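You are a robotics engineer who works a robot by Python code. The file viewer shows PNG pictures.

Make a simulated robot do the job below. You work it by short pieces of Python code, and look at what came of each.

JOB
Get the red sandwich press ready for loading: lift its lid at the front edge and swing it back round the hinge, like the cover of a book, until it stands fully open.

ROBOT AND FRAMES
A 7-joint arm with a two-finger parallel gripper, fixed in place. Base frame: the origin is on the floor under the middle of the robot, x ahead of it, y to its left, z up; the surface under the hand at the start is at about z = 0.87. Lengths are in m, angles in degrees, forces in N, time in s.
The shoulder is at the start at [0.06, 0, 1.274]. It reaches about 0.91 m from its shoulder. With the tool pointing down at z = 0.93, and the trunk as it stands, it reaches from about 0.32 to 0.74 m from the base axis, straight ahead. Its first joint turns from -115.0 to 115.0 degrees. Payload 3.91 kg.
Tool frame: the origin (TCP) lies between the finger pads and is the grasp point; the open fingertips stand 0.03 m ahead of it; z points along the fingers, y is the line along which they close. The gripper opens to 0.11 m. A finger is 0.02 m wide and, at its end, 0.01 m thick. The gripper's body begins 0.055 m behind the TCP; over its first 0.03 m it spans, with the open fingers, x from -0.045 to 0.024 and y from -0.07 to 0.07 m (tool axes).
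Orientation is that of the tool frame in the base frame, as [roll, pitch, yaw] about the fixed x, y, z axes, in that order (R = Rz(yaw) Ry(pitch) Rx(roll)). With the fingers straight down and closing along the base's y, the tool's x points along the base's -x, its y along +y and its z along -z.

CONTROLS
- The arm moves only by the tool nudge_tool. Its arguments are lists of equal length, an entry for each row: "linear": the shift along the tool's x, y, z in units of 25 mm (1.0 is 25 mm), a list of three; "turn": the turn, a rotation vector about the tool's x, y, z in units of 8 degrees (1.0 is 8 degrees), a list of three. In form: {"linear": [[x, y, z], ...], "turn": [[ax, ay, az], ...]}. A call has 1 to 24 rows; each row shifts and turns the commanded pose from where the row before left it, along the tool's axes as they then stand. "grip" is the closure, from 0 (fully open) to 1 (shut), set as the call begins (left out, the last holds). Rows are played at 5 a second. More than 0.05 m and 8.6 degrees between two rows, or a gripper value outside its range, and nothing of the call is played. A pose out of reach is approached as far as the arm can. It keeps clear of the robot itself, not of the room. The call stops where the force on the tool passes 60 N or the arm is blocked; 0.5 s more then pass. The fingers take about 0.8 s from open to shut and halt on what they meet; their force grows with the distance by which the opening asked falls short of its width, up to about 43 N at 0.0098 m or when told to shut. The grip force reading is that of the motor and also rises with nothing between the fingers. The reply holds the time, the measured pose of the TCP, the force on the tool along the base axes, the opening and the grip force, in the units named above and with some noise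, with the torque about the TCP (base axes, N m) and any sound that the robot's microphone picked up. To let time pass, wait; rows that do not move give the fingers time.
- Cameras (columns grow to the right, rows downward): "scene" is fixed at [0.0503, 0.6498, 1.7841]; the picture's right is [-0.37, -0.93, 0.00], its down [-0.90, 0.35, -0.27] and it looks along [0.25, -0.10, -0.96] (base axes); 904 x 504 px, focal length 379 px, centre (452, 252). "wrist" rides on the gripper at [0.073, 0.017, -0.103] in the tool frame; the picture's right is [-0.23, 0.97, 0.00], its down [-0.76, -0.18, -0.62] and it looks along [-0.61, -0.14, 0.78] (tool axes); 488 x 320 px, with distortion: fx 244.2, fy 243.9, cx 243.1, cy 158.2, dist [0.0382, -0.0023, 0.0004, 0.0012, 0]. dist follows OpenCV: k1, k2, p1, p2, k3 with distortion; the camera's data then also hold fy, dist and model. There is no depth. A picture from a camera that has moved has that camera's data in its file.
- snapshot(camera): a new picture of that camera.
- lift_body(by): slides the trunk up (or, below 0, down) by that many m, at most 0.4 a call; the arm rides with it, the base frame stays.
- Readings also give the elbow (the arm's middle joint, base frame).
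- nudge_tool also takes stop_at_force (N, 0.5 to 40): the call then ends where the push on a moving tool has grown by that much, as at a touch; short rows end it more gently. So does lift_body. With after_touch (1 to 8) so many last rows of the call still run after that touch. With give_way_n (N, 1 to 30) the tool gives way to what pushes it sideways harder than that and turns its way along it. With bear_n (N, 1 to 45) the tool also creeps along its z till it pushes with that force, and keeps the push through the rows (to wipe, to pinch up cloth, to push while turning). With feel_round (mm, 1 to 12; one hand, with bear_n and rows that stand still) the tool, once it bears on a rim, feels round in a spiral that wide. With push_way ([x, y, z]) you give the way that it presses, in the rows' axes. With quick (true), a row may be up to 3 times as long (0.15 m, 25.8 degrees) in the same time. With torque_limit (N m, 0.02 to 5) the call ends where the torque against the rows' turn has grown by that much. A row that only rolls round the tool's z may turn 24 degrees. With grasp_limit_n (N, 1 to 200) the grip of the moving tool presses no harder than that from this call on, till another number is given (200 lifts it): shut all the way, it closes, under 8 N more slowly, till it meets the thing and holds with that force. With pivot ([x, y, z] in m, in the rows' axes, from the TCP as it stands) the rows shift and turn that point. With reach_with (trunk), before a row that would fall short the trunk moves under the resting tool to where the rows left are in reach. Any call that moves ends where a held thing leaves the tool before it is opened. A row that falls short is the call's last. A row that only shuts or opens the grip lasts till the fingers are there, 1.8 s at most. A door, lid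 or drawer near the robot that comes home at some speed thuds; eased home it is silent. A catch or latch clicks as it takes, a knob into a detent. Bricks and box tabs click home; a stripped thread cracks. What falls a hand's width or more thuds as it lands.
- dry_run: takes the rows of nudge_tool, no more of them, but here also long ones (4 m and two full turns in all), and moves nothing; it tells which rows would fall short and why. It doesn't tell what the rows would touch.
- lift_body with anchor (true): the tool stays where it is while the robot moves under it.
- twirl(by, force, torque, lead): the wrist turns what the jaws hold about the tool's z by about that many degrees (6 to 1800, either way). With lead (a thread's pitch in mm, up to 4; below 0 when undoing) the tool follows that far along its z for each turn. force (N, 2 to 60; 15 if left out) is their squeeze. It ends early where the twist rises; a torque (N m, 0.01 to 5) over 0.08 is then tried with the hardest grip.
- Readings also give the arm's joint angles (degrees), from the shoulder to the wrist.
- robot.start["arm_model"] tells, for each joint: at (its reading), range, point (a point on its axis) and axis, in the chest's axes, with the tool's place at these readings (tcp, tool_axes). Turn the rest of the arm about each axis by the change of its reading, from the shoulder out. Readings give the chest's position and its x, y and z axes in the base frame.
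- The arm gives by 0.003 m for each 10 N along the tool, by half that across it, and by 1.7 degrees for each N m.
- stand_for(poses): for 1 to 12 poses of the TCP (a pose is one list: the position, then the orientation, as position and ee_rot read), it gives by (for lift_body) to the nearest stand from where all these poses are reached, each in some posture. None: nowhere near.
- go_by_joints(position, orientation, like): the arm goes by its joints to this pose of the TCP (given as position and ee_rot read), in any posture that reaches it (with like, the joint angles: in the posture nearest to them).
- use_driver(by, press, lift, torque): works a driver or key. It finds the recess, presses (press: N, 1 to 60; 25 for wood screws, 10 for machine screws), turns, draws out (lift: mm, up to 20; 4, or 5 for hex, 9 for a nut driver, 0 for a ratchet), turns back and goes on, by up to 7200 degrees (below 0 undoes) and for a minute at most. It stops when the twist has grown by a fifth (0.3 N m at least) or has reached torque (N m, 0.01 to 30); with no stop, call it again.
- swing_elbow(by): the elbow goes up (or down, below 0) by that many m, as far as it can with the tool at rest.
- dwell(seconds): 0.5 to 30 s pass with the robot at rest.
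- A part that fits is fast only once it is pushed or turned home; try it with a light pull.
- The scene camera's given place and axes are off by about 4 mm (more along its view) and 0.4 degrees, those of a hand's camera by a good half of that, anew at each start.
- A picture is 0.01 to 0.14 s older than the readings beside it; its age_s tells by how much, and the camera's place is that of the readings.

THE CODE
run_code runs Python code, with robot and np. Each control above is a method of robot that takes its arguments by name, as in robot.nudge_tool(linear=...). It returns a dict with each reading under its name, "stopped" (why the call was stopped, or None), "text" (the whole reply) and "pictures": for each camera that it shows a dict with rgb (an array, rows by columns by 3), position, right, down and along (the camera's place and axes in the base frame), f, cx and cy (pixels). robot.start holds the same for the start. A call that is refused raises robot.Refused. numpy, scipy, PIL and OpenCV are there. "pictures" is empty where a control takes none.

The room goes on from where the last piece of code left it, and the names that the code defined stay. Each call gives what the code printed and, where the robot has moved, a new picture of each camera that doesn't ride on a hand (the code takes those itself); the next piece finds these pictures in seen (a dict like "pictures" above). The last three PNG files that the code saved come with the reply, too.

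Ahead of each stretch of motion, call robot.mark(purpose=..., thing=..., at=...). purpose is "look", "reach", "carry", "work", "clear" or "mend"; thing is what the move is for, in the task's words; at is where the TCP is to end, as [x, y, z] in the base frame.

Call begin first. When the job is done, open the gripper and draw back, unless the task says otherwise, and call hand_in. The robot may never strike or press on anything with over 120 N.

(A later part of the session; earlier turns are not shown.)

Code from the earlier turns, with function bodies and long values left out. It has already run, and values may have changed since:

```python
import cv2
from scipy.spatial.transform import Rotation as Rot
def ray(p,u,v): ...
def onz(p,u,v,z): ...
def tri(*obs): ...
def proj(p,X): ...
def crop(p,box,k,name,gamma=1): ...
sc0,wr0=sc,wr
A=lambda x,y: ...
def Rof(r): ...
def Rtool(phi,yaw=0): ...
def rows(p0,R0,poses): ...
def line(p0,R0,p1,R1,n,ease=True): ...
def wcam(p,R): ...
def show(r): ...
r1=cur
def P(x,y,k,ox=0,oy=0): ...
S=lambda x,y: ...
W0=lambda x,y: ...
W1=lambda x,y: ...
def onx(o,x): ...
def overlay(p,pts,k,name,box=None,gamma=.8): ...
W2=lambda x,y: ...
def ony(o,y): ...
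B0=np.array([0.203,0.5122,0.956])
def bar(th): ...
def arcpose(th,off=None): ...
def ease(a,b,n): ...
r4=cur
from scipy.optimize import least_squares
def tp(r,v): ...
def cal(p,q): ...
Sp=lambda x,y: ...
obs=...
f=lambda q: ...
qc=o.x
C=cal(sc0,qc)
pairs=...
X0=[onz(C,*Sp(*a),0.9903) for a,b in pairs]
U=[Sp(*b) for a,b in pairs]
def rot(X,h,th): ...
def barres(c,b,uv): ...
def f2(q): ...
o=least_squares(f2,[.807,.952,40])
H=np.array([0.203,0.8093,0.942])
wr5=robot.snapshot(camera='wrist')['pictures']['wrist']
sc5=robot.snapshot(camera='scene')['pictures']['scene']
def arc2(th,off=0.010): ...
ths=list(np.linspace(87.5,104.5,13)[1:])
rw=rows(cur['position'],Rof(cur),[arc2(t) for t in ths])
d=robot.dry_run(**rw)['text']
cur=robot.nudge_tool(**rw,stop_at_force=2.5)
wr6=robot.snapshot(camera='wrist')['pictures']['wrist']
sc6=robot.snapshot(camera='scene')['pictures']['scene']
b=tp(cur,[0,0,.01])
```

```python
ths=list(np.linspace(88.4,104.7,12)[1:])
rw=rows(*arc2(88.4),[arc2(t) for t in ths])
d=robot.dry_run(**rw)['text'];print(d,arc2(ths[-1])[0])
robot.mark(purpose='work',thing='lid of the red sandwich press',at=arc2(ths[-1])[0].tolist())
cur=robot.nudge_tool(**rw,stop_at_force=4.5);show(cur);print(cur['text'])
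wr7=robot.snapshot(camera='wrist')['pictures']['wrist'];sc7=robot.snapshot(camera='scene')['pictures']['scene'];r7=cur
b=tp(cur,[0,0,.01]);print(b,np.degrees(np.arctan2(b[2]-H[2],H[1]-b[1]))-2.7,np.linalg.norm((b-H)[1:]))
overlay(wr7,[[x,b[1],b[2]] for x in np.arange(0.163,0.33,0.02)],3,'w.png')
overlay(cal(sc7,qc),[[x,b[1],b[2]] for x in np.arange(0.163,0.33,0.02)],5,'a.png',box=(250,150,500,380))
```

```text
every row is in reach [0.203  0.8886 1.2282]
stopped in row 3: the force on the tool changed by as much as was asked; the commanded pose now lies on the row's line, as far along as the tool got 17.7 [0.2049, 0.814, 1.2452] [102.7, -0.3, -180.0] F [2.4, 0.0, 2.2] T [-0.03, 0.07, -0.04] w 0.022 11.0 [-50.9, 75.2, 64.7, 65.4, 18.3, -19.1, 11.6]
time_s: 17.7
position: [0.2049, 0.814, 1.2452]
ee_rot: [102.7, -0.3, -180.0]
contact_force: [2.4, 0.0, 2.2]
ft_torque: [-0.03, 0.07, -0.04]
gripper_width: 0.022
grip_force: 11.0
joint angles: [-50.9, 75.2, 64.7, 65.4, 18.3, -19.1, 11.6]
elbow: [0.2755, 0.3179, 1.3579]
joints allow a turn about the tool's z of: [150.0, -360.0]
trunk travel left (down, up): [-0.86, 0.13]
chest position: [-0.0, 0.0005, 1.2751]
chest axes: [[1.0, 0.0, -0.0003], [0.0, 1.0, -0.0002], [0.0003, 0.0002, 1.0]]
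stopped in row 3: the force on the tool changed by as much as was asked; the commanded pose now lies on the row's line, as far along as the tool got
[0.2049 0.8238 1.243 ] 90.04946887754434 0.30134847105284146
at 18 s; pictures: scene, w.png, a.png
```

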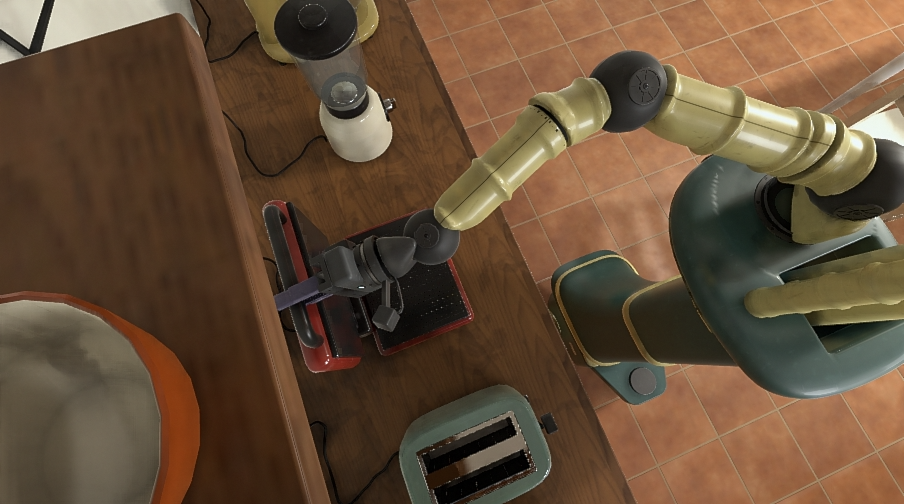

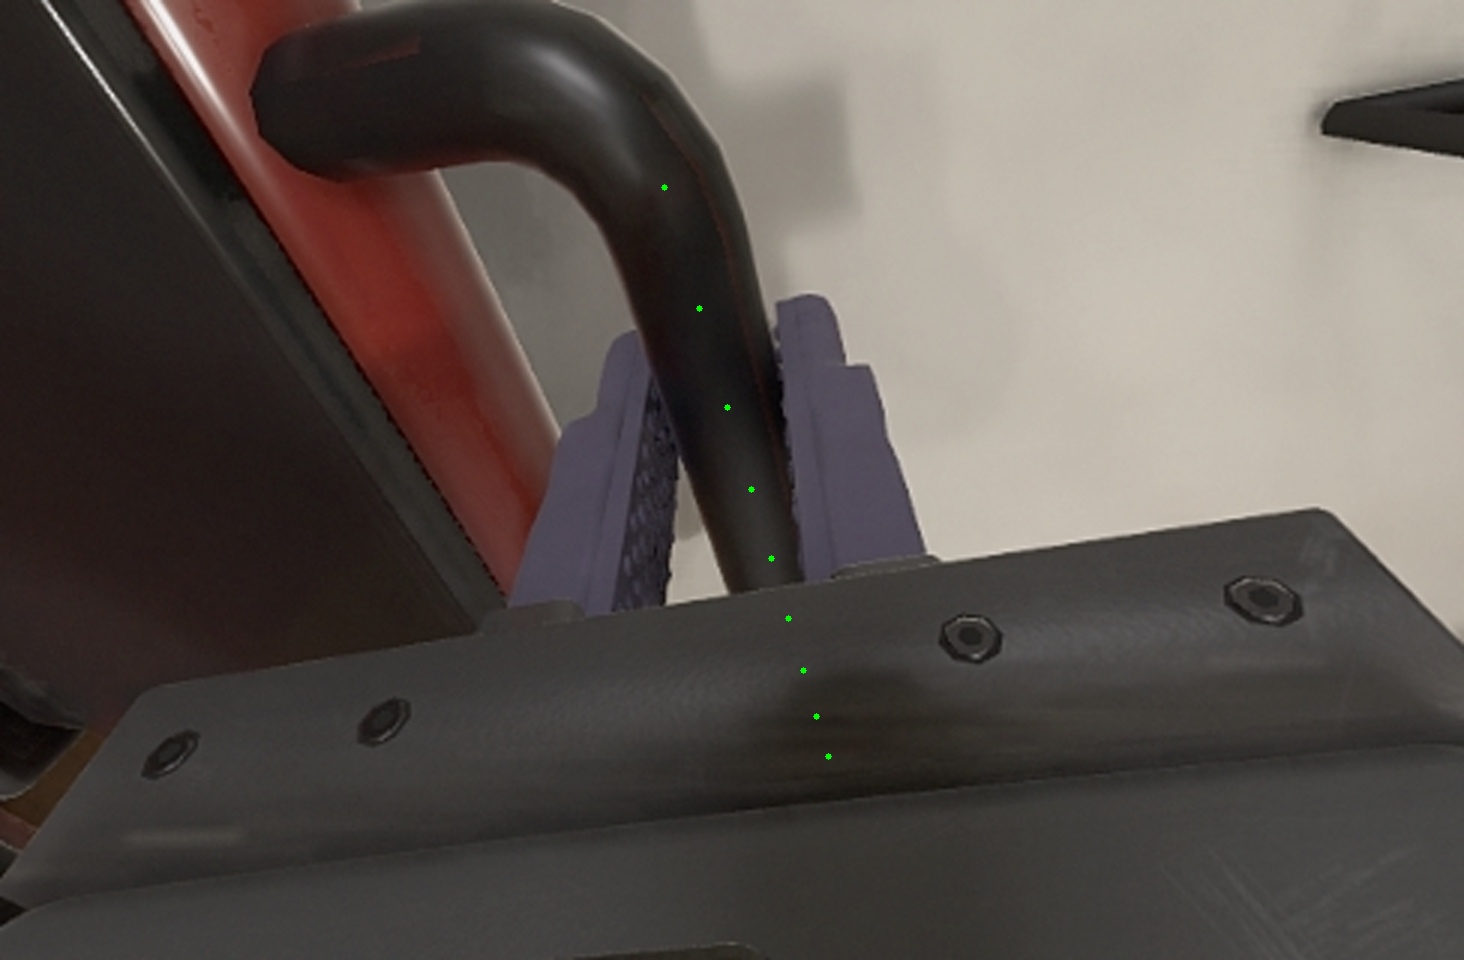

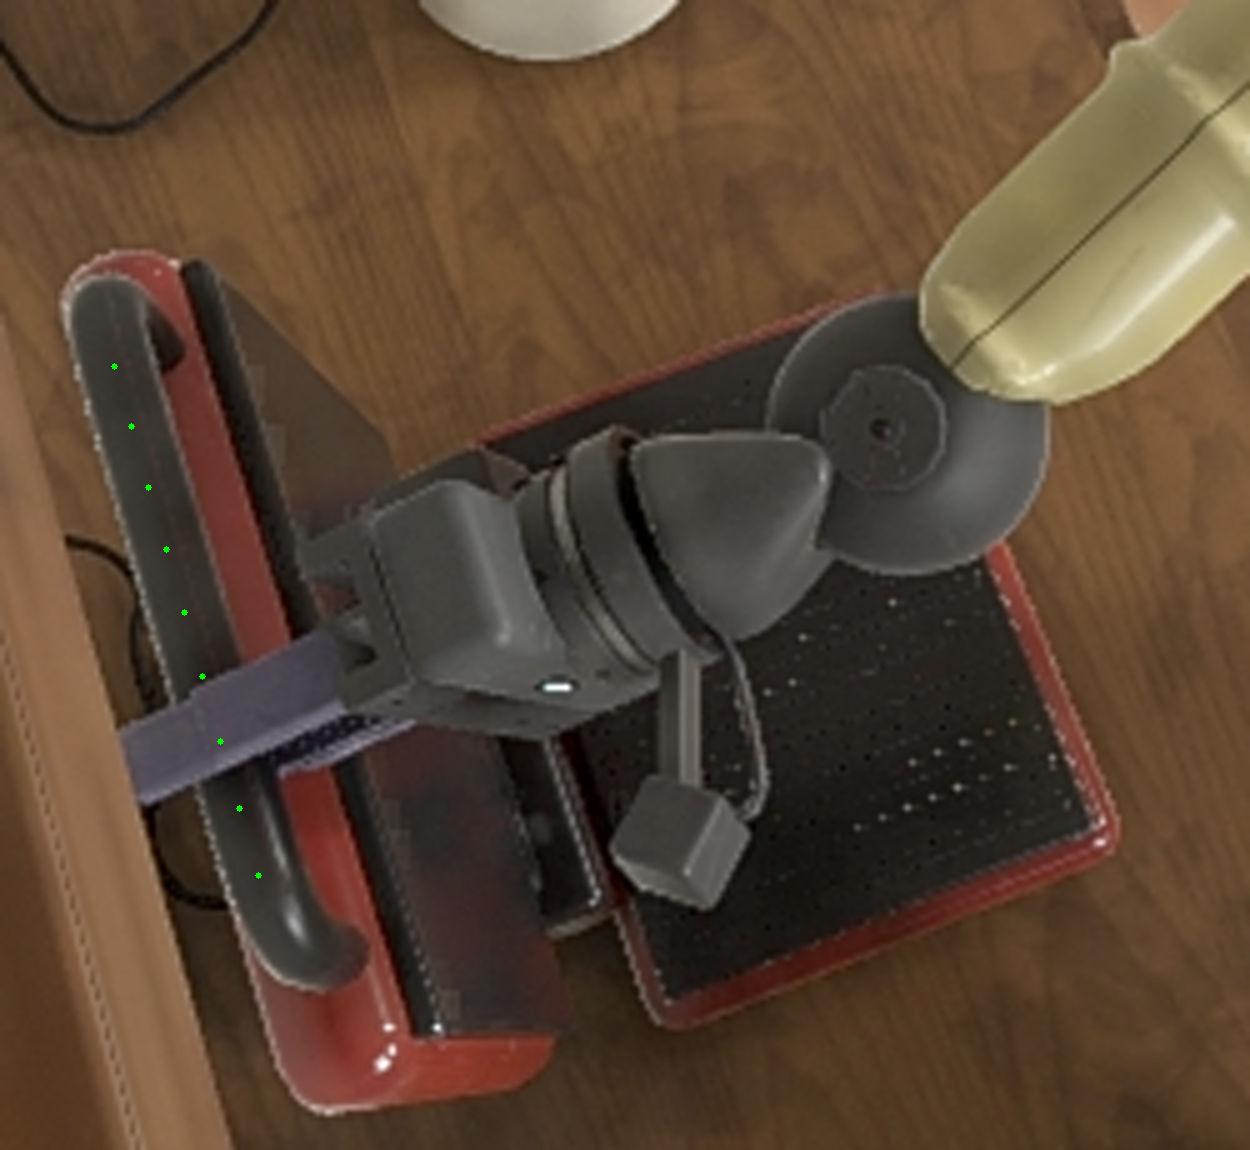

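```python
def state(r):
    b=tp(r,[0,0,.01]);u=b-H;u[0]=0;rr=np.linalg.norm(u);u/=rr;t=np.array([0,u[2],-u[1]])
    F=np.array(r['contact_force']);return np.degrees(np.arctan2(u[2],-u[1]))-2.7,rr,F@t,F@u
def baseshift(p):
    g=lambda q:q['rgb'][300:352,420:485].astype(np.float32)[...,0]
    w=np.eye(2,3,dtype=np.float32);cv2.findTransformECC(g(sc7),g(p),w,cv2.MOTION_TRANSLATION);return w[:,2]
robot.mark(purpose='work',thing='lid of the red sandwich press',at=arc2(104.7)[0].tolist())
th=90.05
for nxt in (92.8,96.5,99.5,102.2,104.6):
    cur=robot.nudge_tool(**rows(*arc2(th),[arc2(t) for t in np.linspace(th,nxt,4)[1:]]));th=nxt
    sc8=robot.snapshot(camera='scene')['pictures']['scene'];st=state(cur);sh=baseshift(sc8)
    show(cur);print('   ',np.round(st,3),sh,[l for l in cur['text'].split('\n') if 'sound' in l or 'heard' in l])
    if cur['stopped'] or st[2]<-1.8 or abs(st[3])>9 or np.abs(sh).max()>0.4: break
wr8=robot.snapshot(camera='wrist')['pictures']['wrist'];r8=cur
b=tp(cur,[0,0,.01])
overlay(wr8,[[x,b[1],b[2]] for x in np.arange(0.163,0.33,0.02)],3,'w.png')
overlay(cal(sc8,qc),[[x,b[1],b[2]] for x in np.arange(0.163,0.33,0.02)],5,'a.png',box=(250,150,500,380))
```

```text
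None 18.8 [0.204, 0.8277, 1.2427] [101.7, -0.2, -180.0] F [3.2, 1.6, 2.8] T [-0.03, 0.06, -0.01] w 0.022 11.3 [-53.0, 76.9, 64.9, 60.6, 17.4, -17.2, 11.3]
    [92.692  0.3    1.33   2.938] [0.003  0.0029] []
None 19.9 [0.2039, 0.8477, 1.2407] [100.2, -0.2, -179.8] F [2.3, 1.4, 6.3] T [-0.06, 0.08, -0.09] w 0.022 10.8 [-56.3, 79.4, 65.2, 52.6, 16.0, -13.7, 10.9]
    [96.528  0.301  0.372  6.443] [0.0123 0.0012] []
None 20.8 [0.203, 0.8635, 1.2378] [99.6, -0.3, 179.8] F [4.0, 2.6, 4.4] T [0.13, 0.12, -0.08] w 0.022 11.2 [-60.0, 81.2, 64.1, 44.7, 16.5, -10.3, 10.6]
    [99.587  0.301  1.604  4.853] [0.0305 0.0144] []
None 21.8 [0.2028, 0.876, 1.2341] [98.5, -0.2, -179.7] F [2.2, -0.3, 4.4] T [-0.05, 0.15, -0.1] w 0.022 11.0 [-63.2, 83.9, 65.1, 36.5, 15.0, -6.2, 10.2]
    [102.064   0.301  -1.411   4.178] [-0.0531 -0.008 ] []
None 22.6 [0.2031, 0.8886, 1.2302] [97.9, -0.3, 179.9] F [3.0, -0.4, 3.8] T [-0.07, 0.05, -0.09] w 0.022 11.1 [-68.4, 85.8, 61.0, 25.0, 17.3, -0.3, 11.3]
    [104.576   0.3    -1.51    3.51 ] [-0.3815  0.1734] []
at 23 s; pictures: scene, w.png, a.png
```

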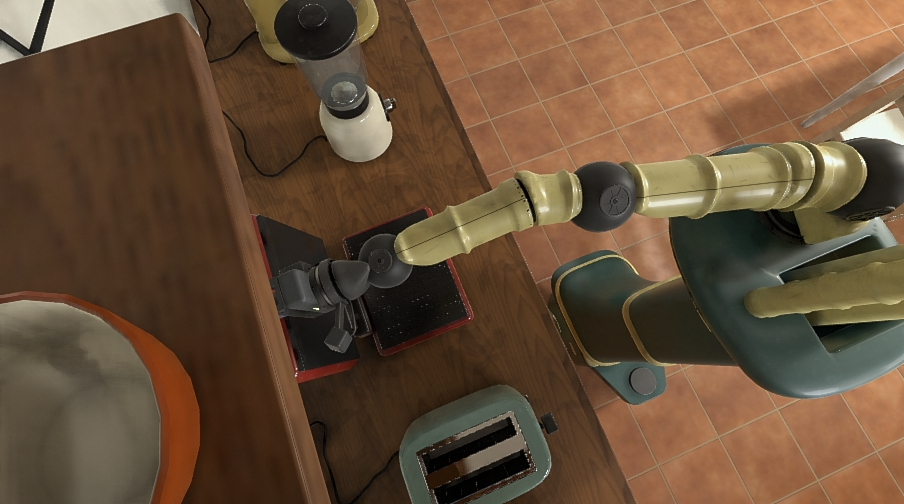

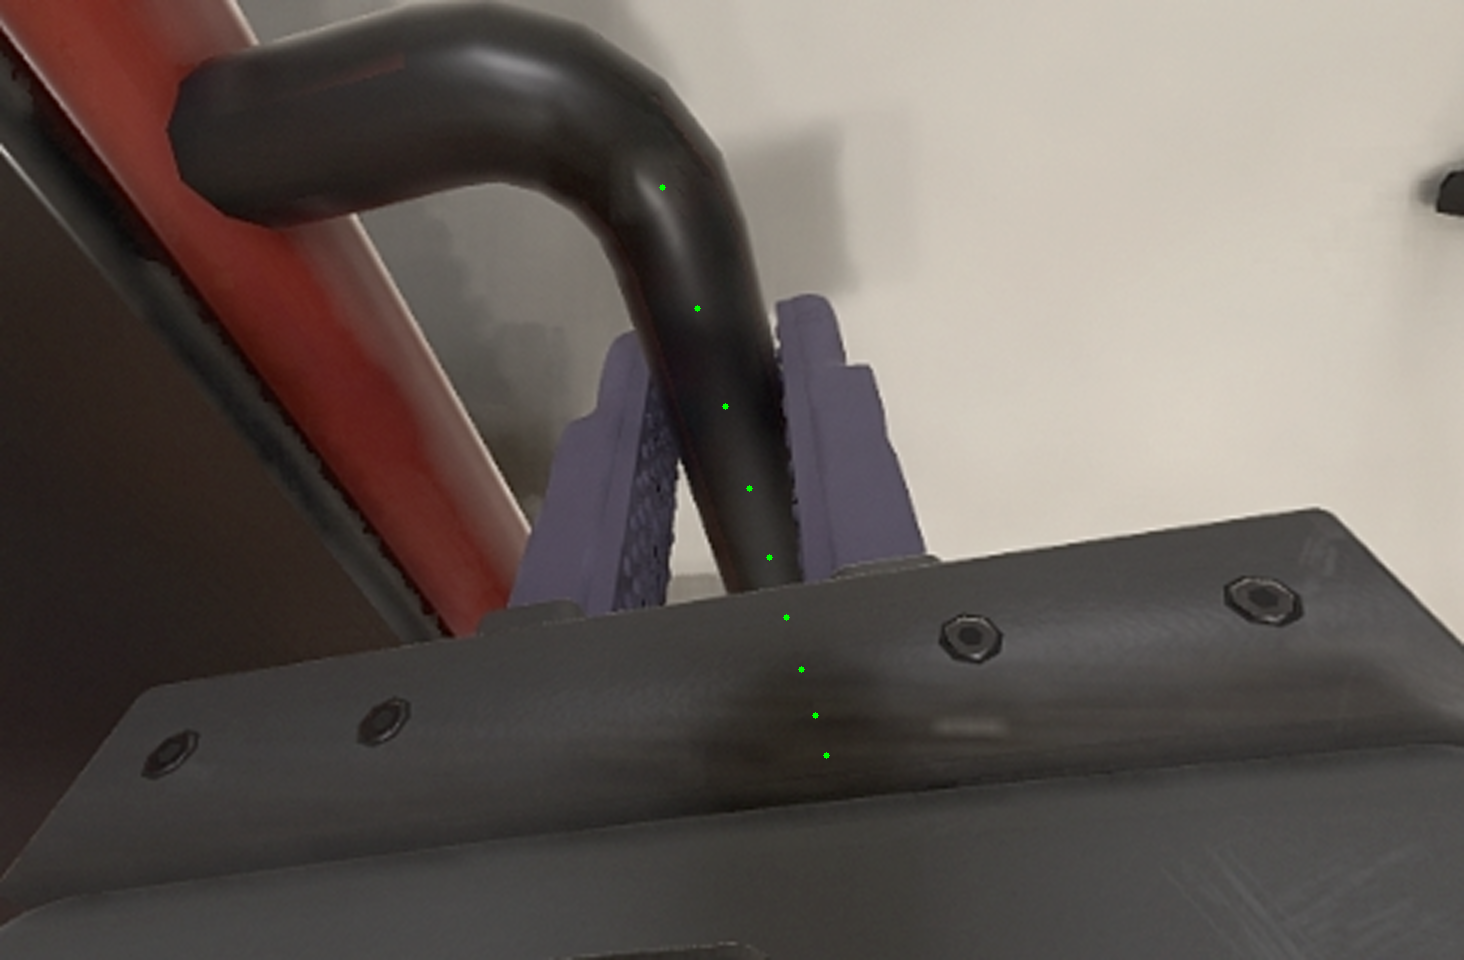

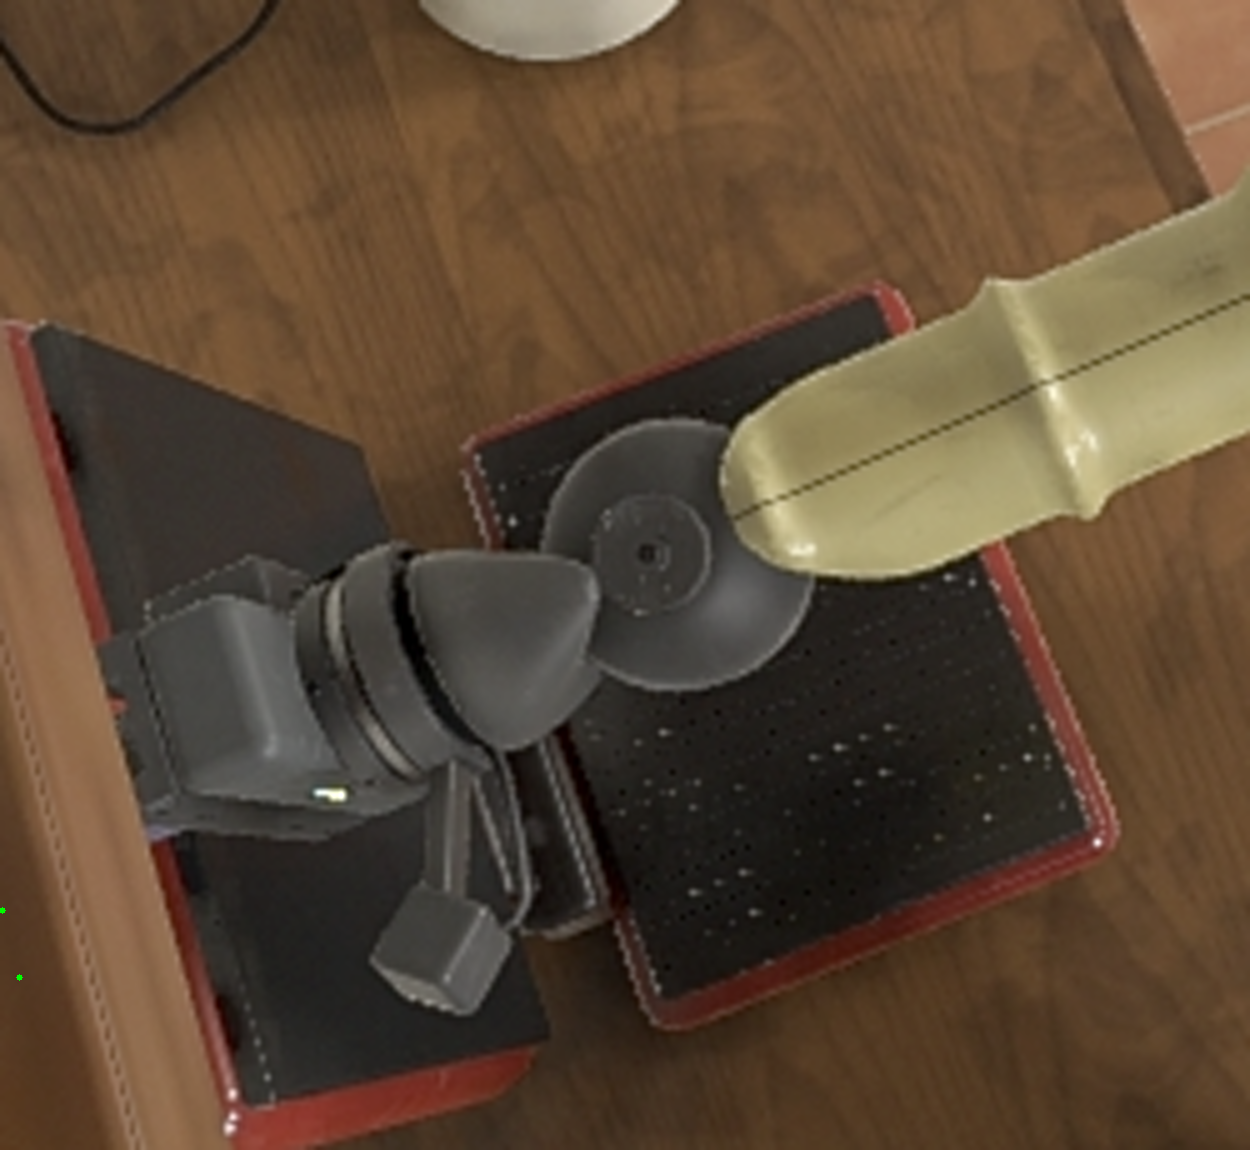

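```python
robot.mark(purpose='work',thing='lid of the red sandwich press',at=arc2(101.4)[0].tolist())
cur=robot.nudge_tool(**rows(*arc2(th),[arc2(t) for t in np.linspace(th,101.4,5)[1:]]));th=101.4
sc9=robot.snapshot(camera='scene')['pictures']['scene'];wr9=robot.snapshot(camera='wrist')['pictures']['wrist'];r9=cur
show(cur);print(np.round(state(cur),3),baseshift(sc9));print(cur['text'])
crop(sc9,(250,150,500,380),5,'a.png',.8);crop(wr9,(0,0,488,320),3,'w.png',.8)
```

```text
None 23.7 [0.2024, 0.8724, 1.2359] [98.4, -0.3, -179.9] F [2.1, -0.9, 3.5] T [0.13, 0.11, 0.06] w 0.022 10.7 [-61.9, 83.5, 66.3, 39.4, 14.5, -7.8, 9.6]
[101.315   0.301  -1.721   3.178] [0.0306 0.0108]
time_s: 23.7
position: [0.2024, 0.8724, 1.2359]
ee_rot: [98.4, -0.3, -179.9]
contact_force: [2.1, -0.9, 3.5]
ft_torque: [0.13, 0.11, 0.06]
gripper_width: 0.022
grip_force: 10.7
joint angles: [-61.9, 83.5, 66.3, 39.4, 14.5, -7.8, 9.6]
elbow: [0.2114, 0.3564, 1.3034]
joints allow a turn about the tool's z of: [260.0, -360.0]
trunk travel left (down, up): [-0.86, 0.13]
chest position: [0.0003, 0.0, 1.2751]
chest axes: [[1.0, 0.0, -0.0006], [0.0, 1.0, 0.0003], [0.0006, -0.0003, 1.0]]
at 24 s; pictures: scene, a.png, w.png
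```

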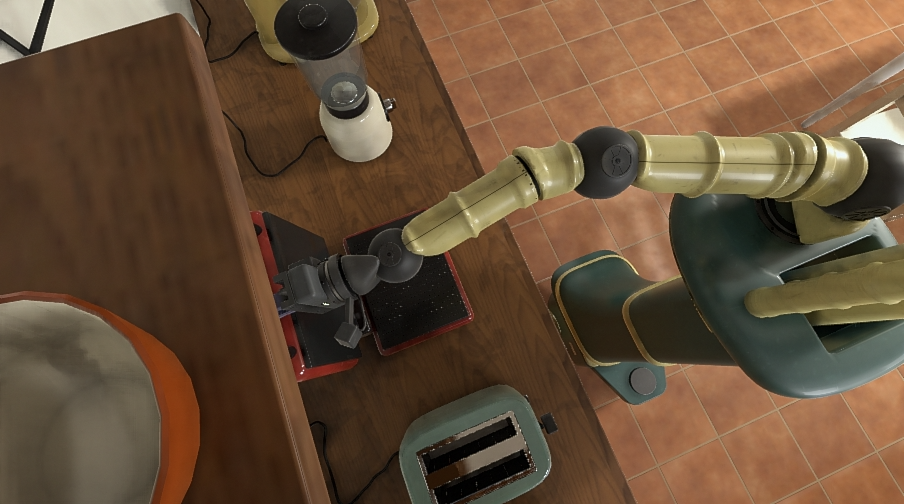

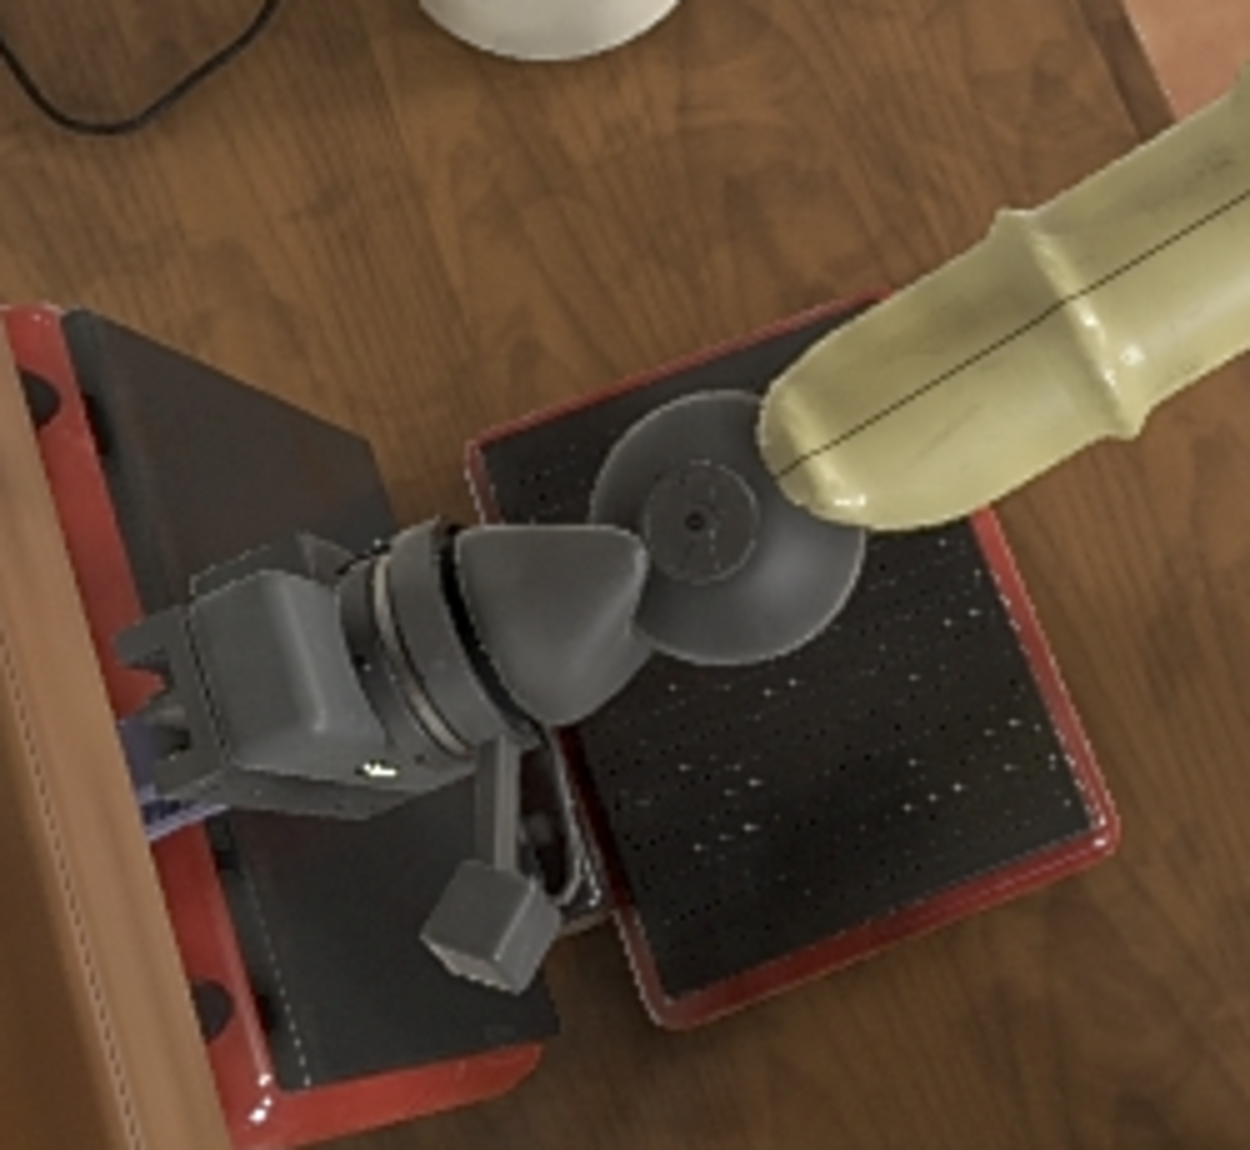

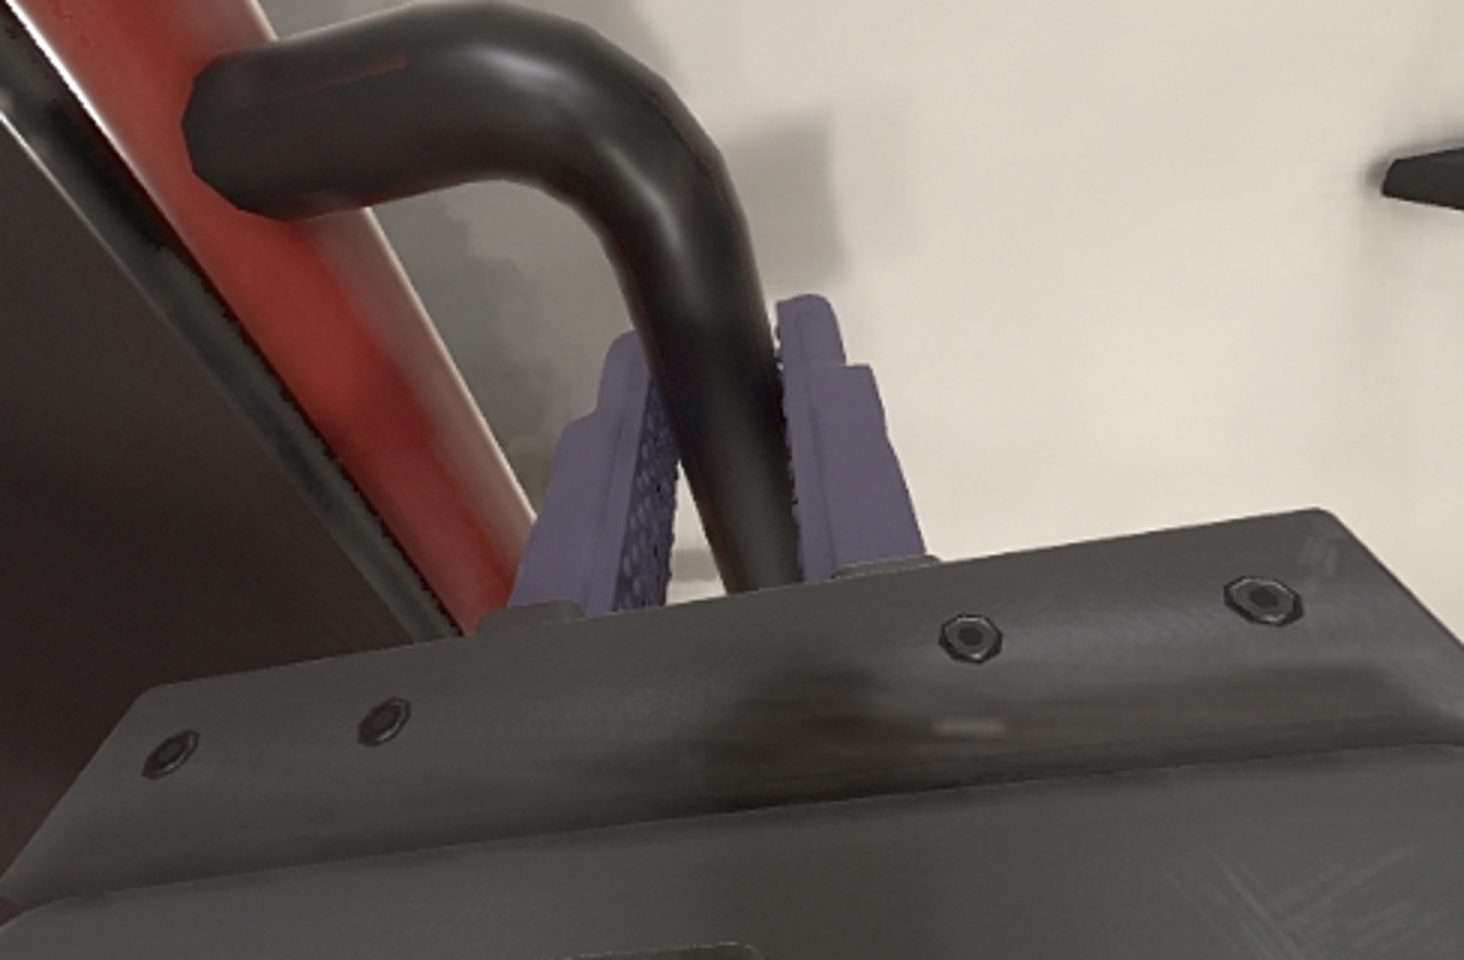

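```python
p0=np.array(cur['position']);R0=Rof(cur)
p1=p0-R0.apply([0,0,0.08]);p2=p0-R0.apply([0,0,0.30])+[0,0,0.01]
robot.mark(purpose='clear',thing='lid of the red sandwich press',at=p2.tolist())
cur=robot.nudge_tool(linear=[[0,0,0]],turn=[[0,0,0]],grip=0.63);show(cur);print(cur['text'].split('\n')[-2:])
wr10=robot.snapshot(camera='wrist')['pictures']['wrist'];sc10=robot.snapshot(camera='scene')['pictures']['scene']
if cur['gripper_width']>0.035 and np.linalg.norm(cur['contact_force'])<2.5:
    cur=robot.nudge_tool(**rows(p0,R0,line(p0,R0,p1,R0,4)));show(cur)
    wr11=robot.snapshot(camera='wrist')['pictures']['wrist']
    if not cur['stopped']:
        cur=robot.nudge_tool(**rows(p1,R0,line(p1,R0,p2,R0,7)),grip=0);show(cur);print(cur['text'])
wr12=robot.snapshot(camera='wrist')['pictures']['wrist'];sc12=robot.snapshot(camera='scene')['pictures']['scene']
print(baseshift(sc10))
crop(wr10,(0,0,488,320),2,'w0.png',.8);crop(sc12,(230,150,500,400),4,'a.png',.8);crop(wr12,(0,0,488,320),3,'w.png',.8)
```

```text
None 25.4 [0.2031, 0.8731, 1.2365] [98.4, -0.3, -179.9] F [-0.3, -0.1, -0.3] T [0.0, -0.01, 0.0] w 0.0412 0.1 [-62.0, 83.5, 66.2, 39.1, 14.7, -7.7, 9.7]
['chest position: [-0.0003, 0.0006, 1.2751]', 'chest axes: [[1.0, 0.0, -0.0001], [0.0, 1.0, -0.0002], [0.0001, 0.0002, 1.0]]']
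None 27.3 [0.2012, 0.7927, 1.2449] [98.8, -0.1, -179.7] F [0.5, 1.1, 0.3] T [0.0, 0.01, 0.02] w 0.0412 0.1 [-45.6, 79.4, 73.2, 73.5, 8.8, -25.3, 11.5]
None 29.2 [0.203, 0.5768, 1.2877] [98.8, -0.1, -179.8] F [0.7, -0.5, -0.4] T [0.0, 0.02, 0.03] w 0.11 0.0 [-17.2, 69.6, 81.9, 123.5, 8.5, -46.5, 16.3]
time_s: 29.2
position: [0.203, 0.5768, 1.2877]
ee_rot: [98.8, -0.1, -179.8]
contact_force: [0.7, -0.5, -0.4]
ft_torque: [0.0, 0.02, 0.03]
gripper_width: 0.11
grip_force: 0.0
joint angles: [-17.2, 69.6, 81.9, 123.5, 8.5, -46.5, 16.3]
elbow: [0.3957, 0.1436, 1.4051]
joints allow a turn about the tool's z of: [130.0, -300.0]
trunk travel left (down, up): [-0.86, 0.13]
chest position: [-0.0003, 0.0007, 1.2749]
chest axes: [[1.0, 0.0, -0.0001], [0.0, 1.0, -0.0003], [0.0001, 0.0003, 1.0]]
[0.063  0.0254]
at 29 s; pictures: scene, w0.png, a.png, w.png
```

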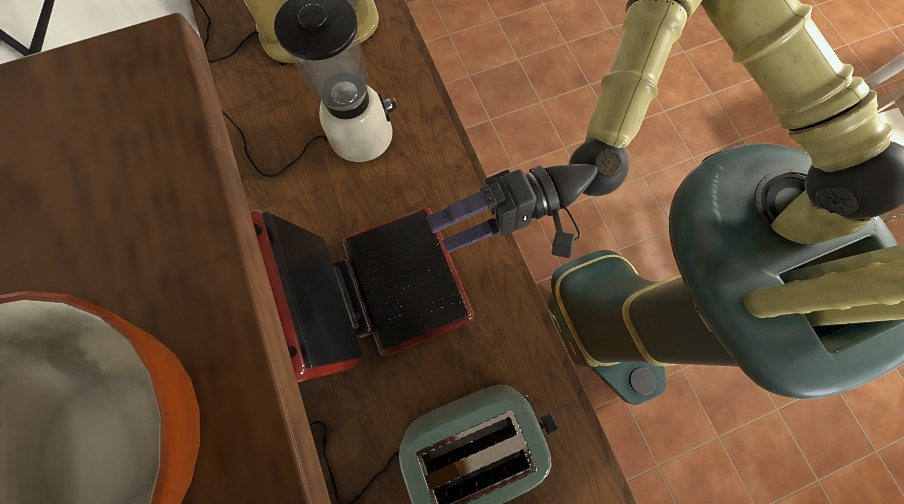

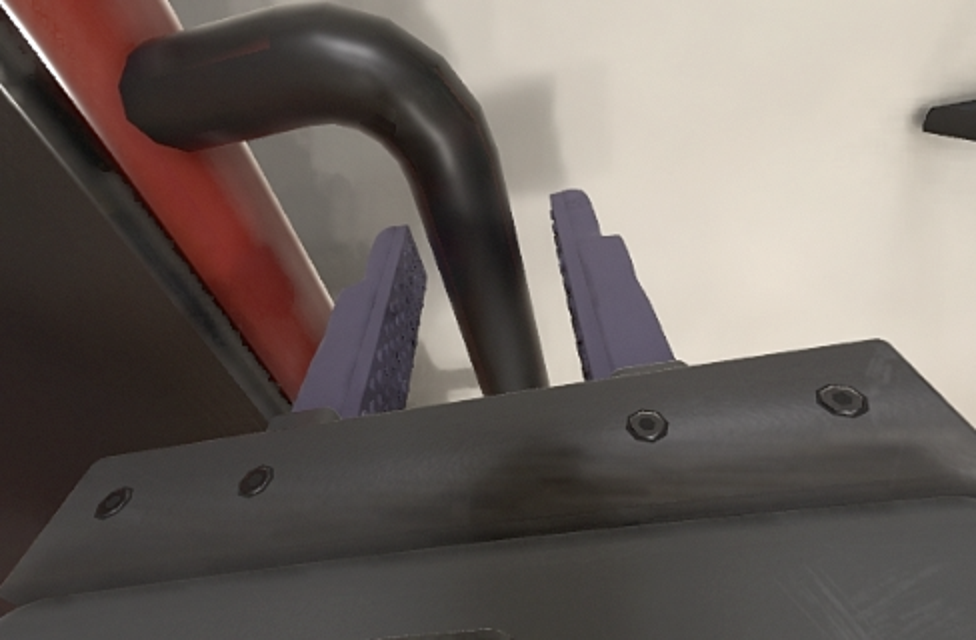

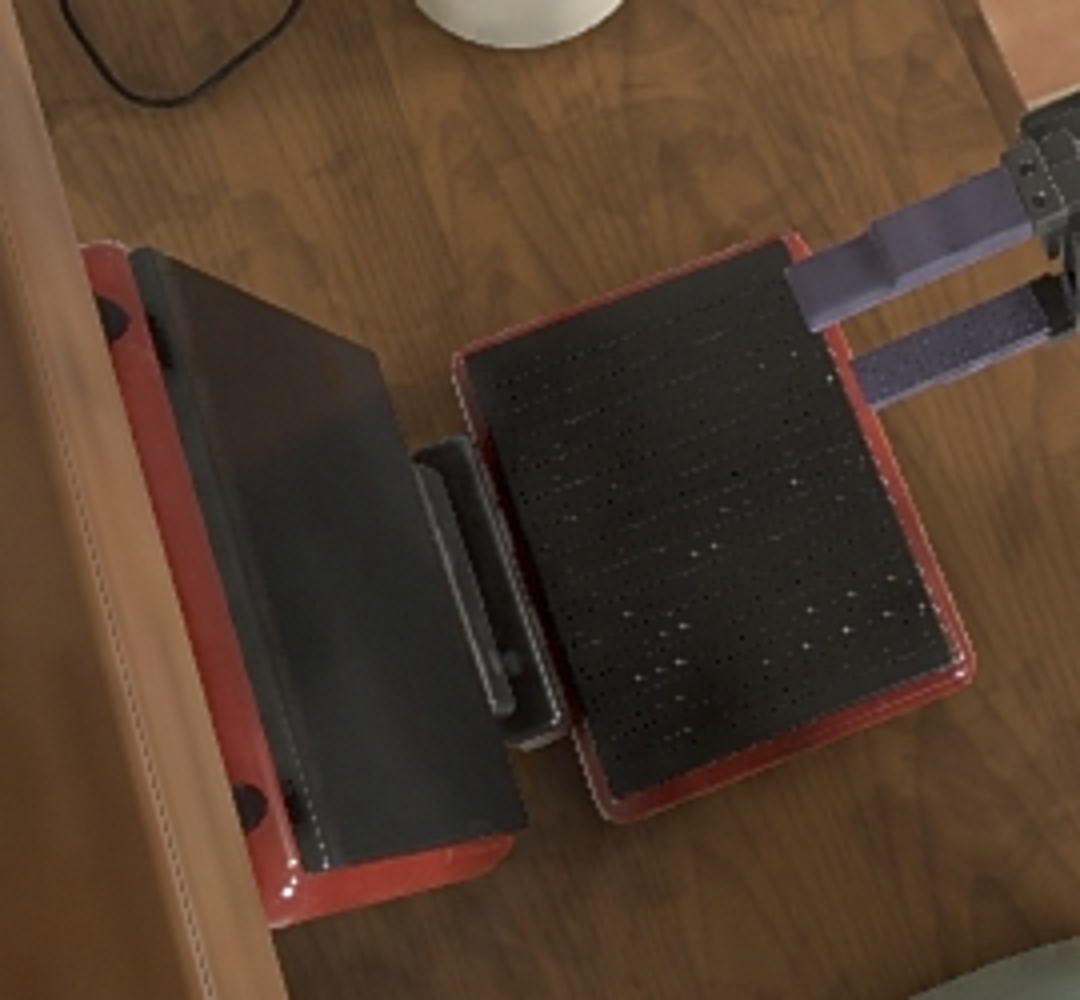

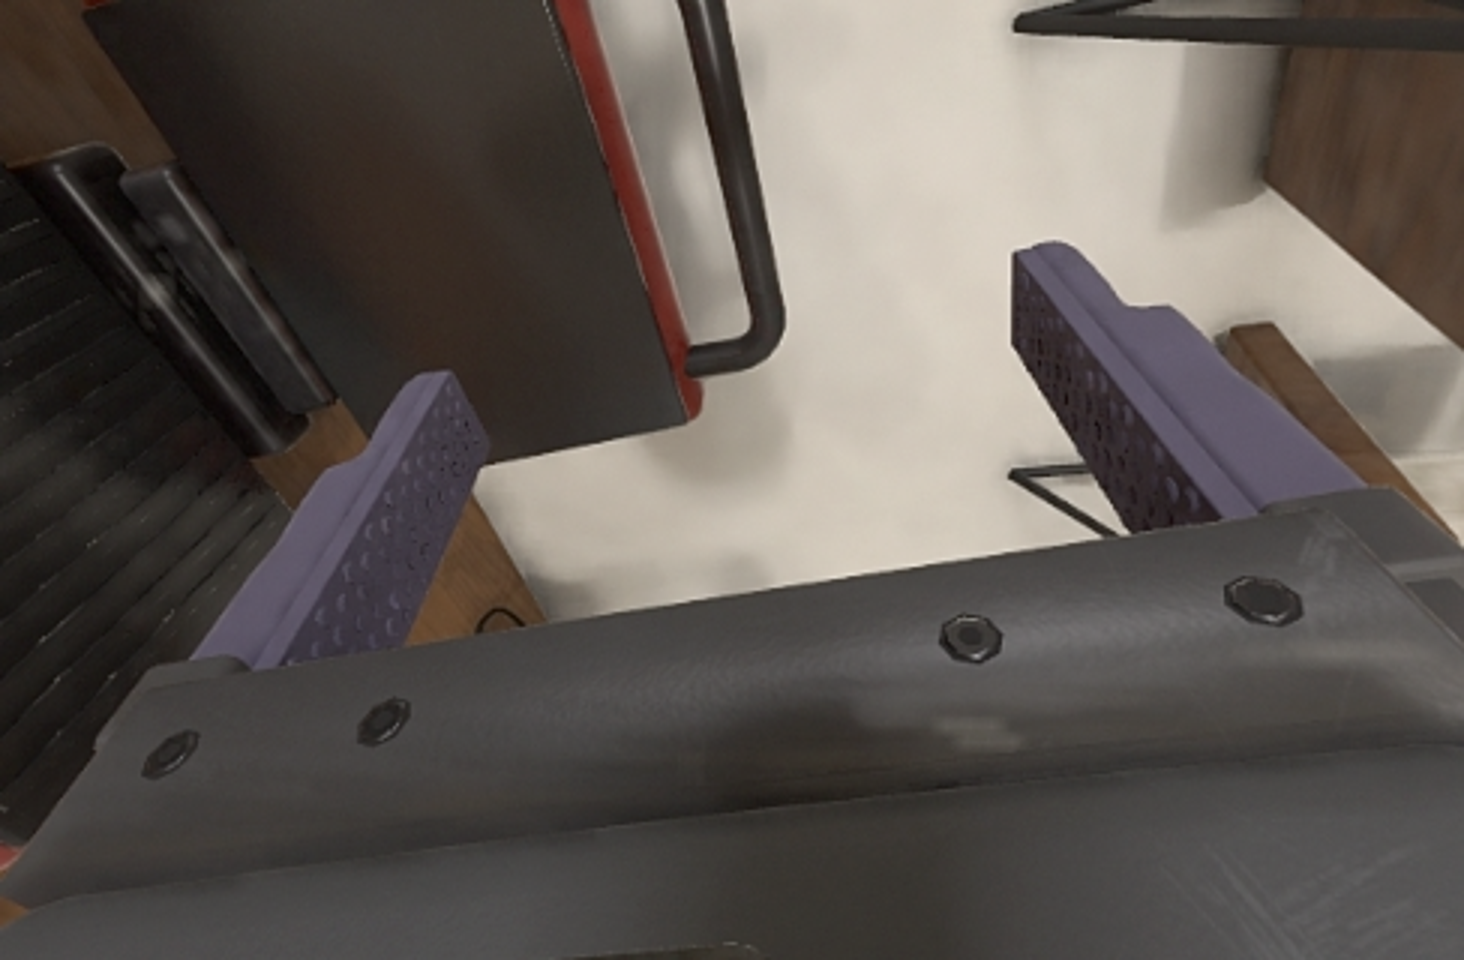

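Request:
hand_in()

```text
Handed in.
```

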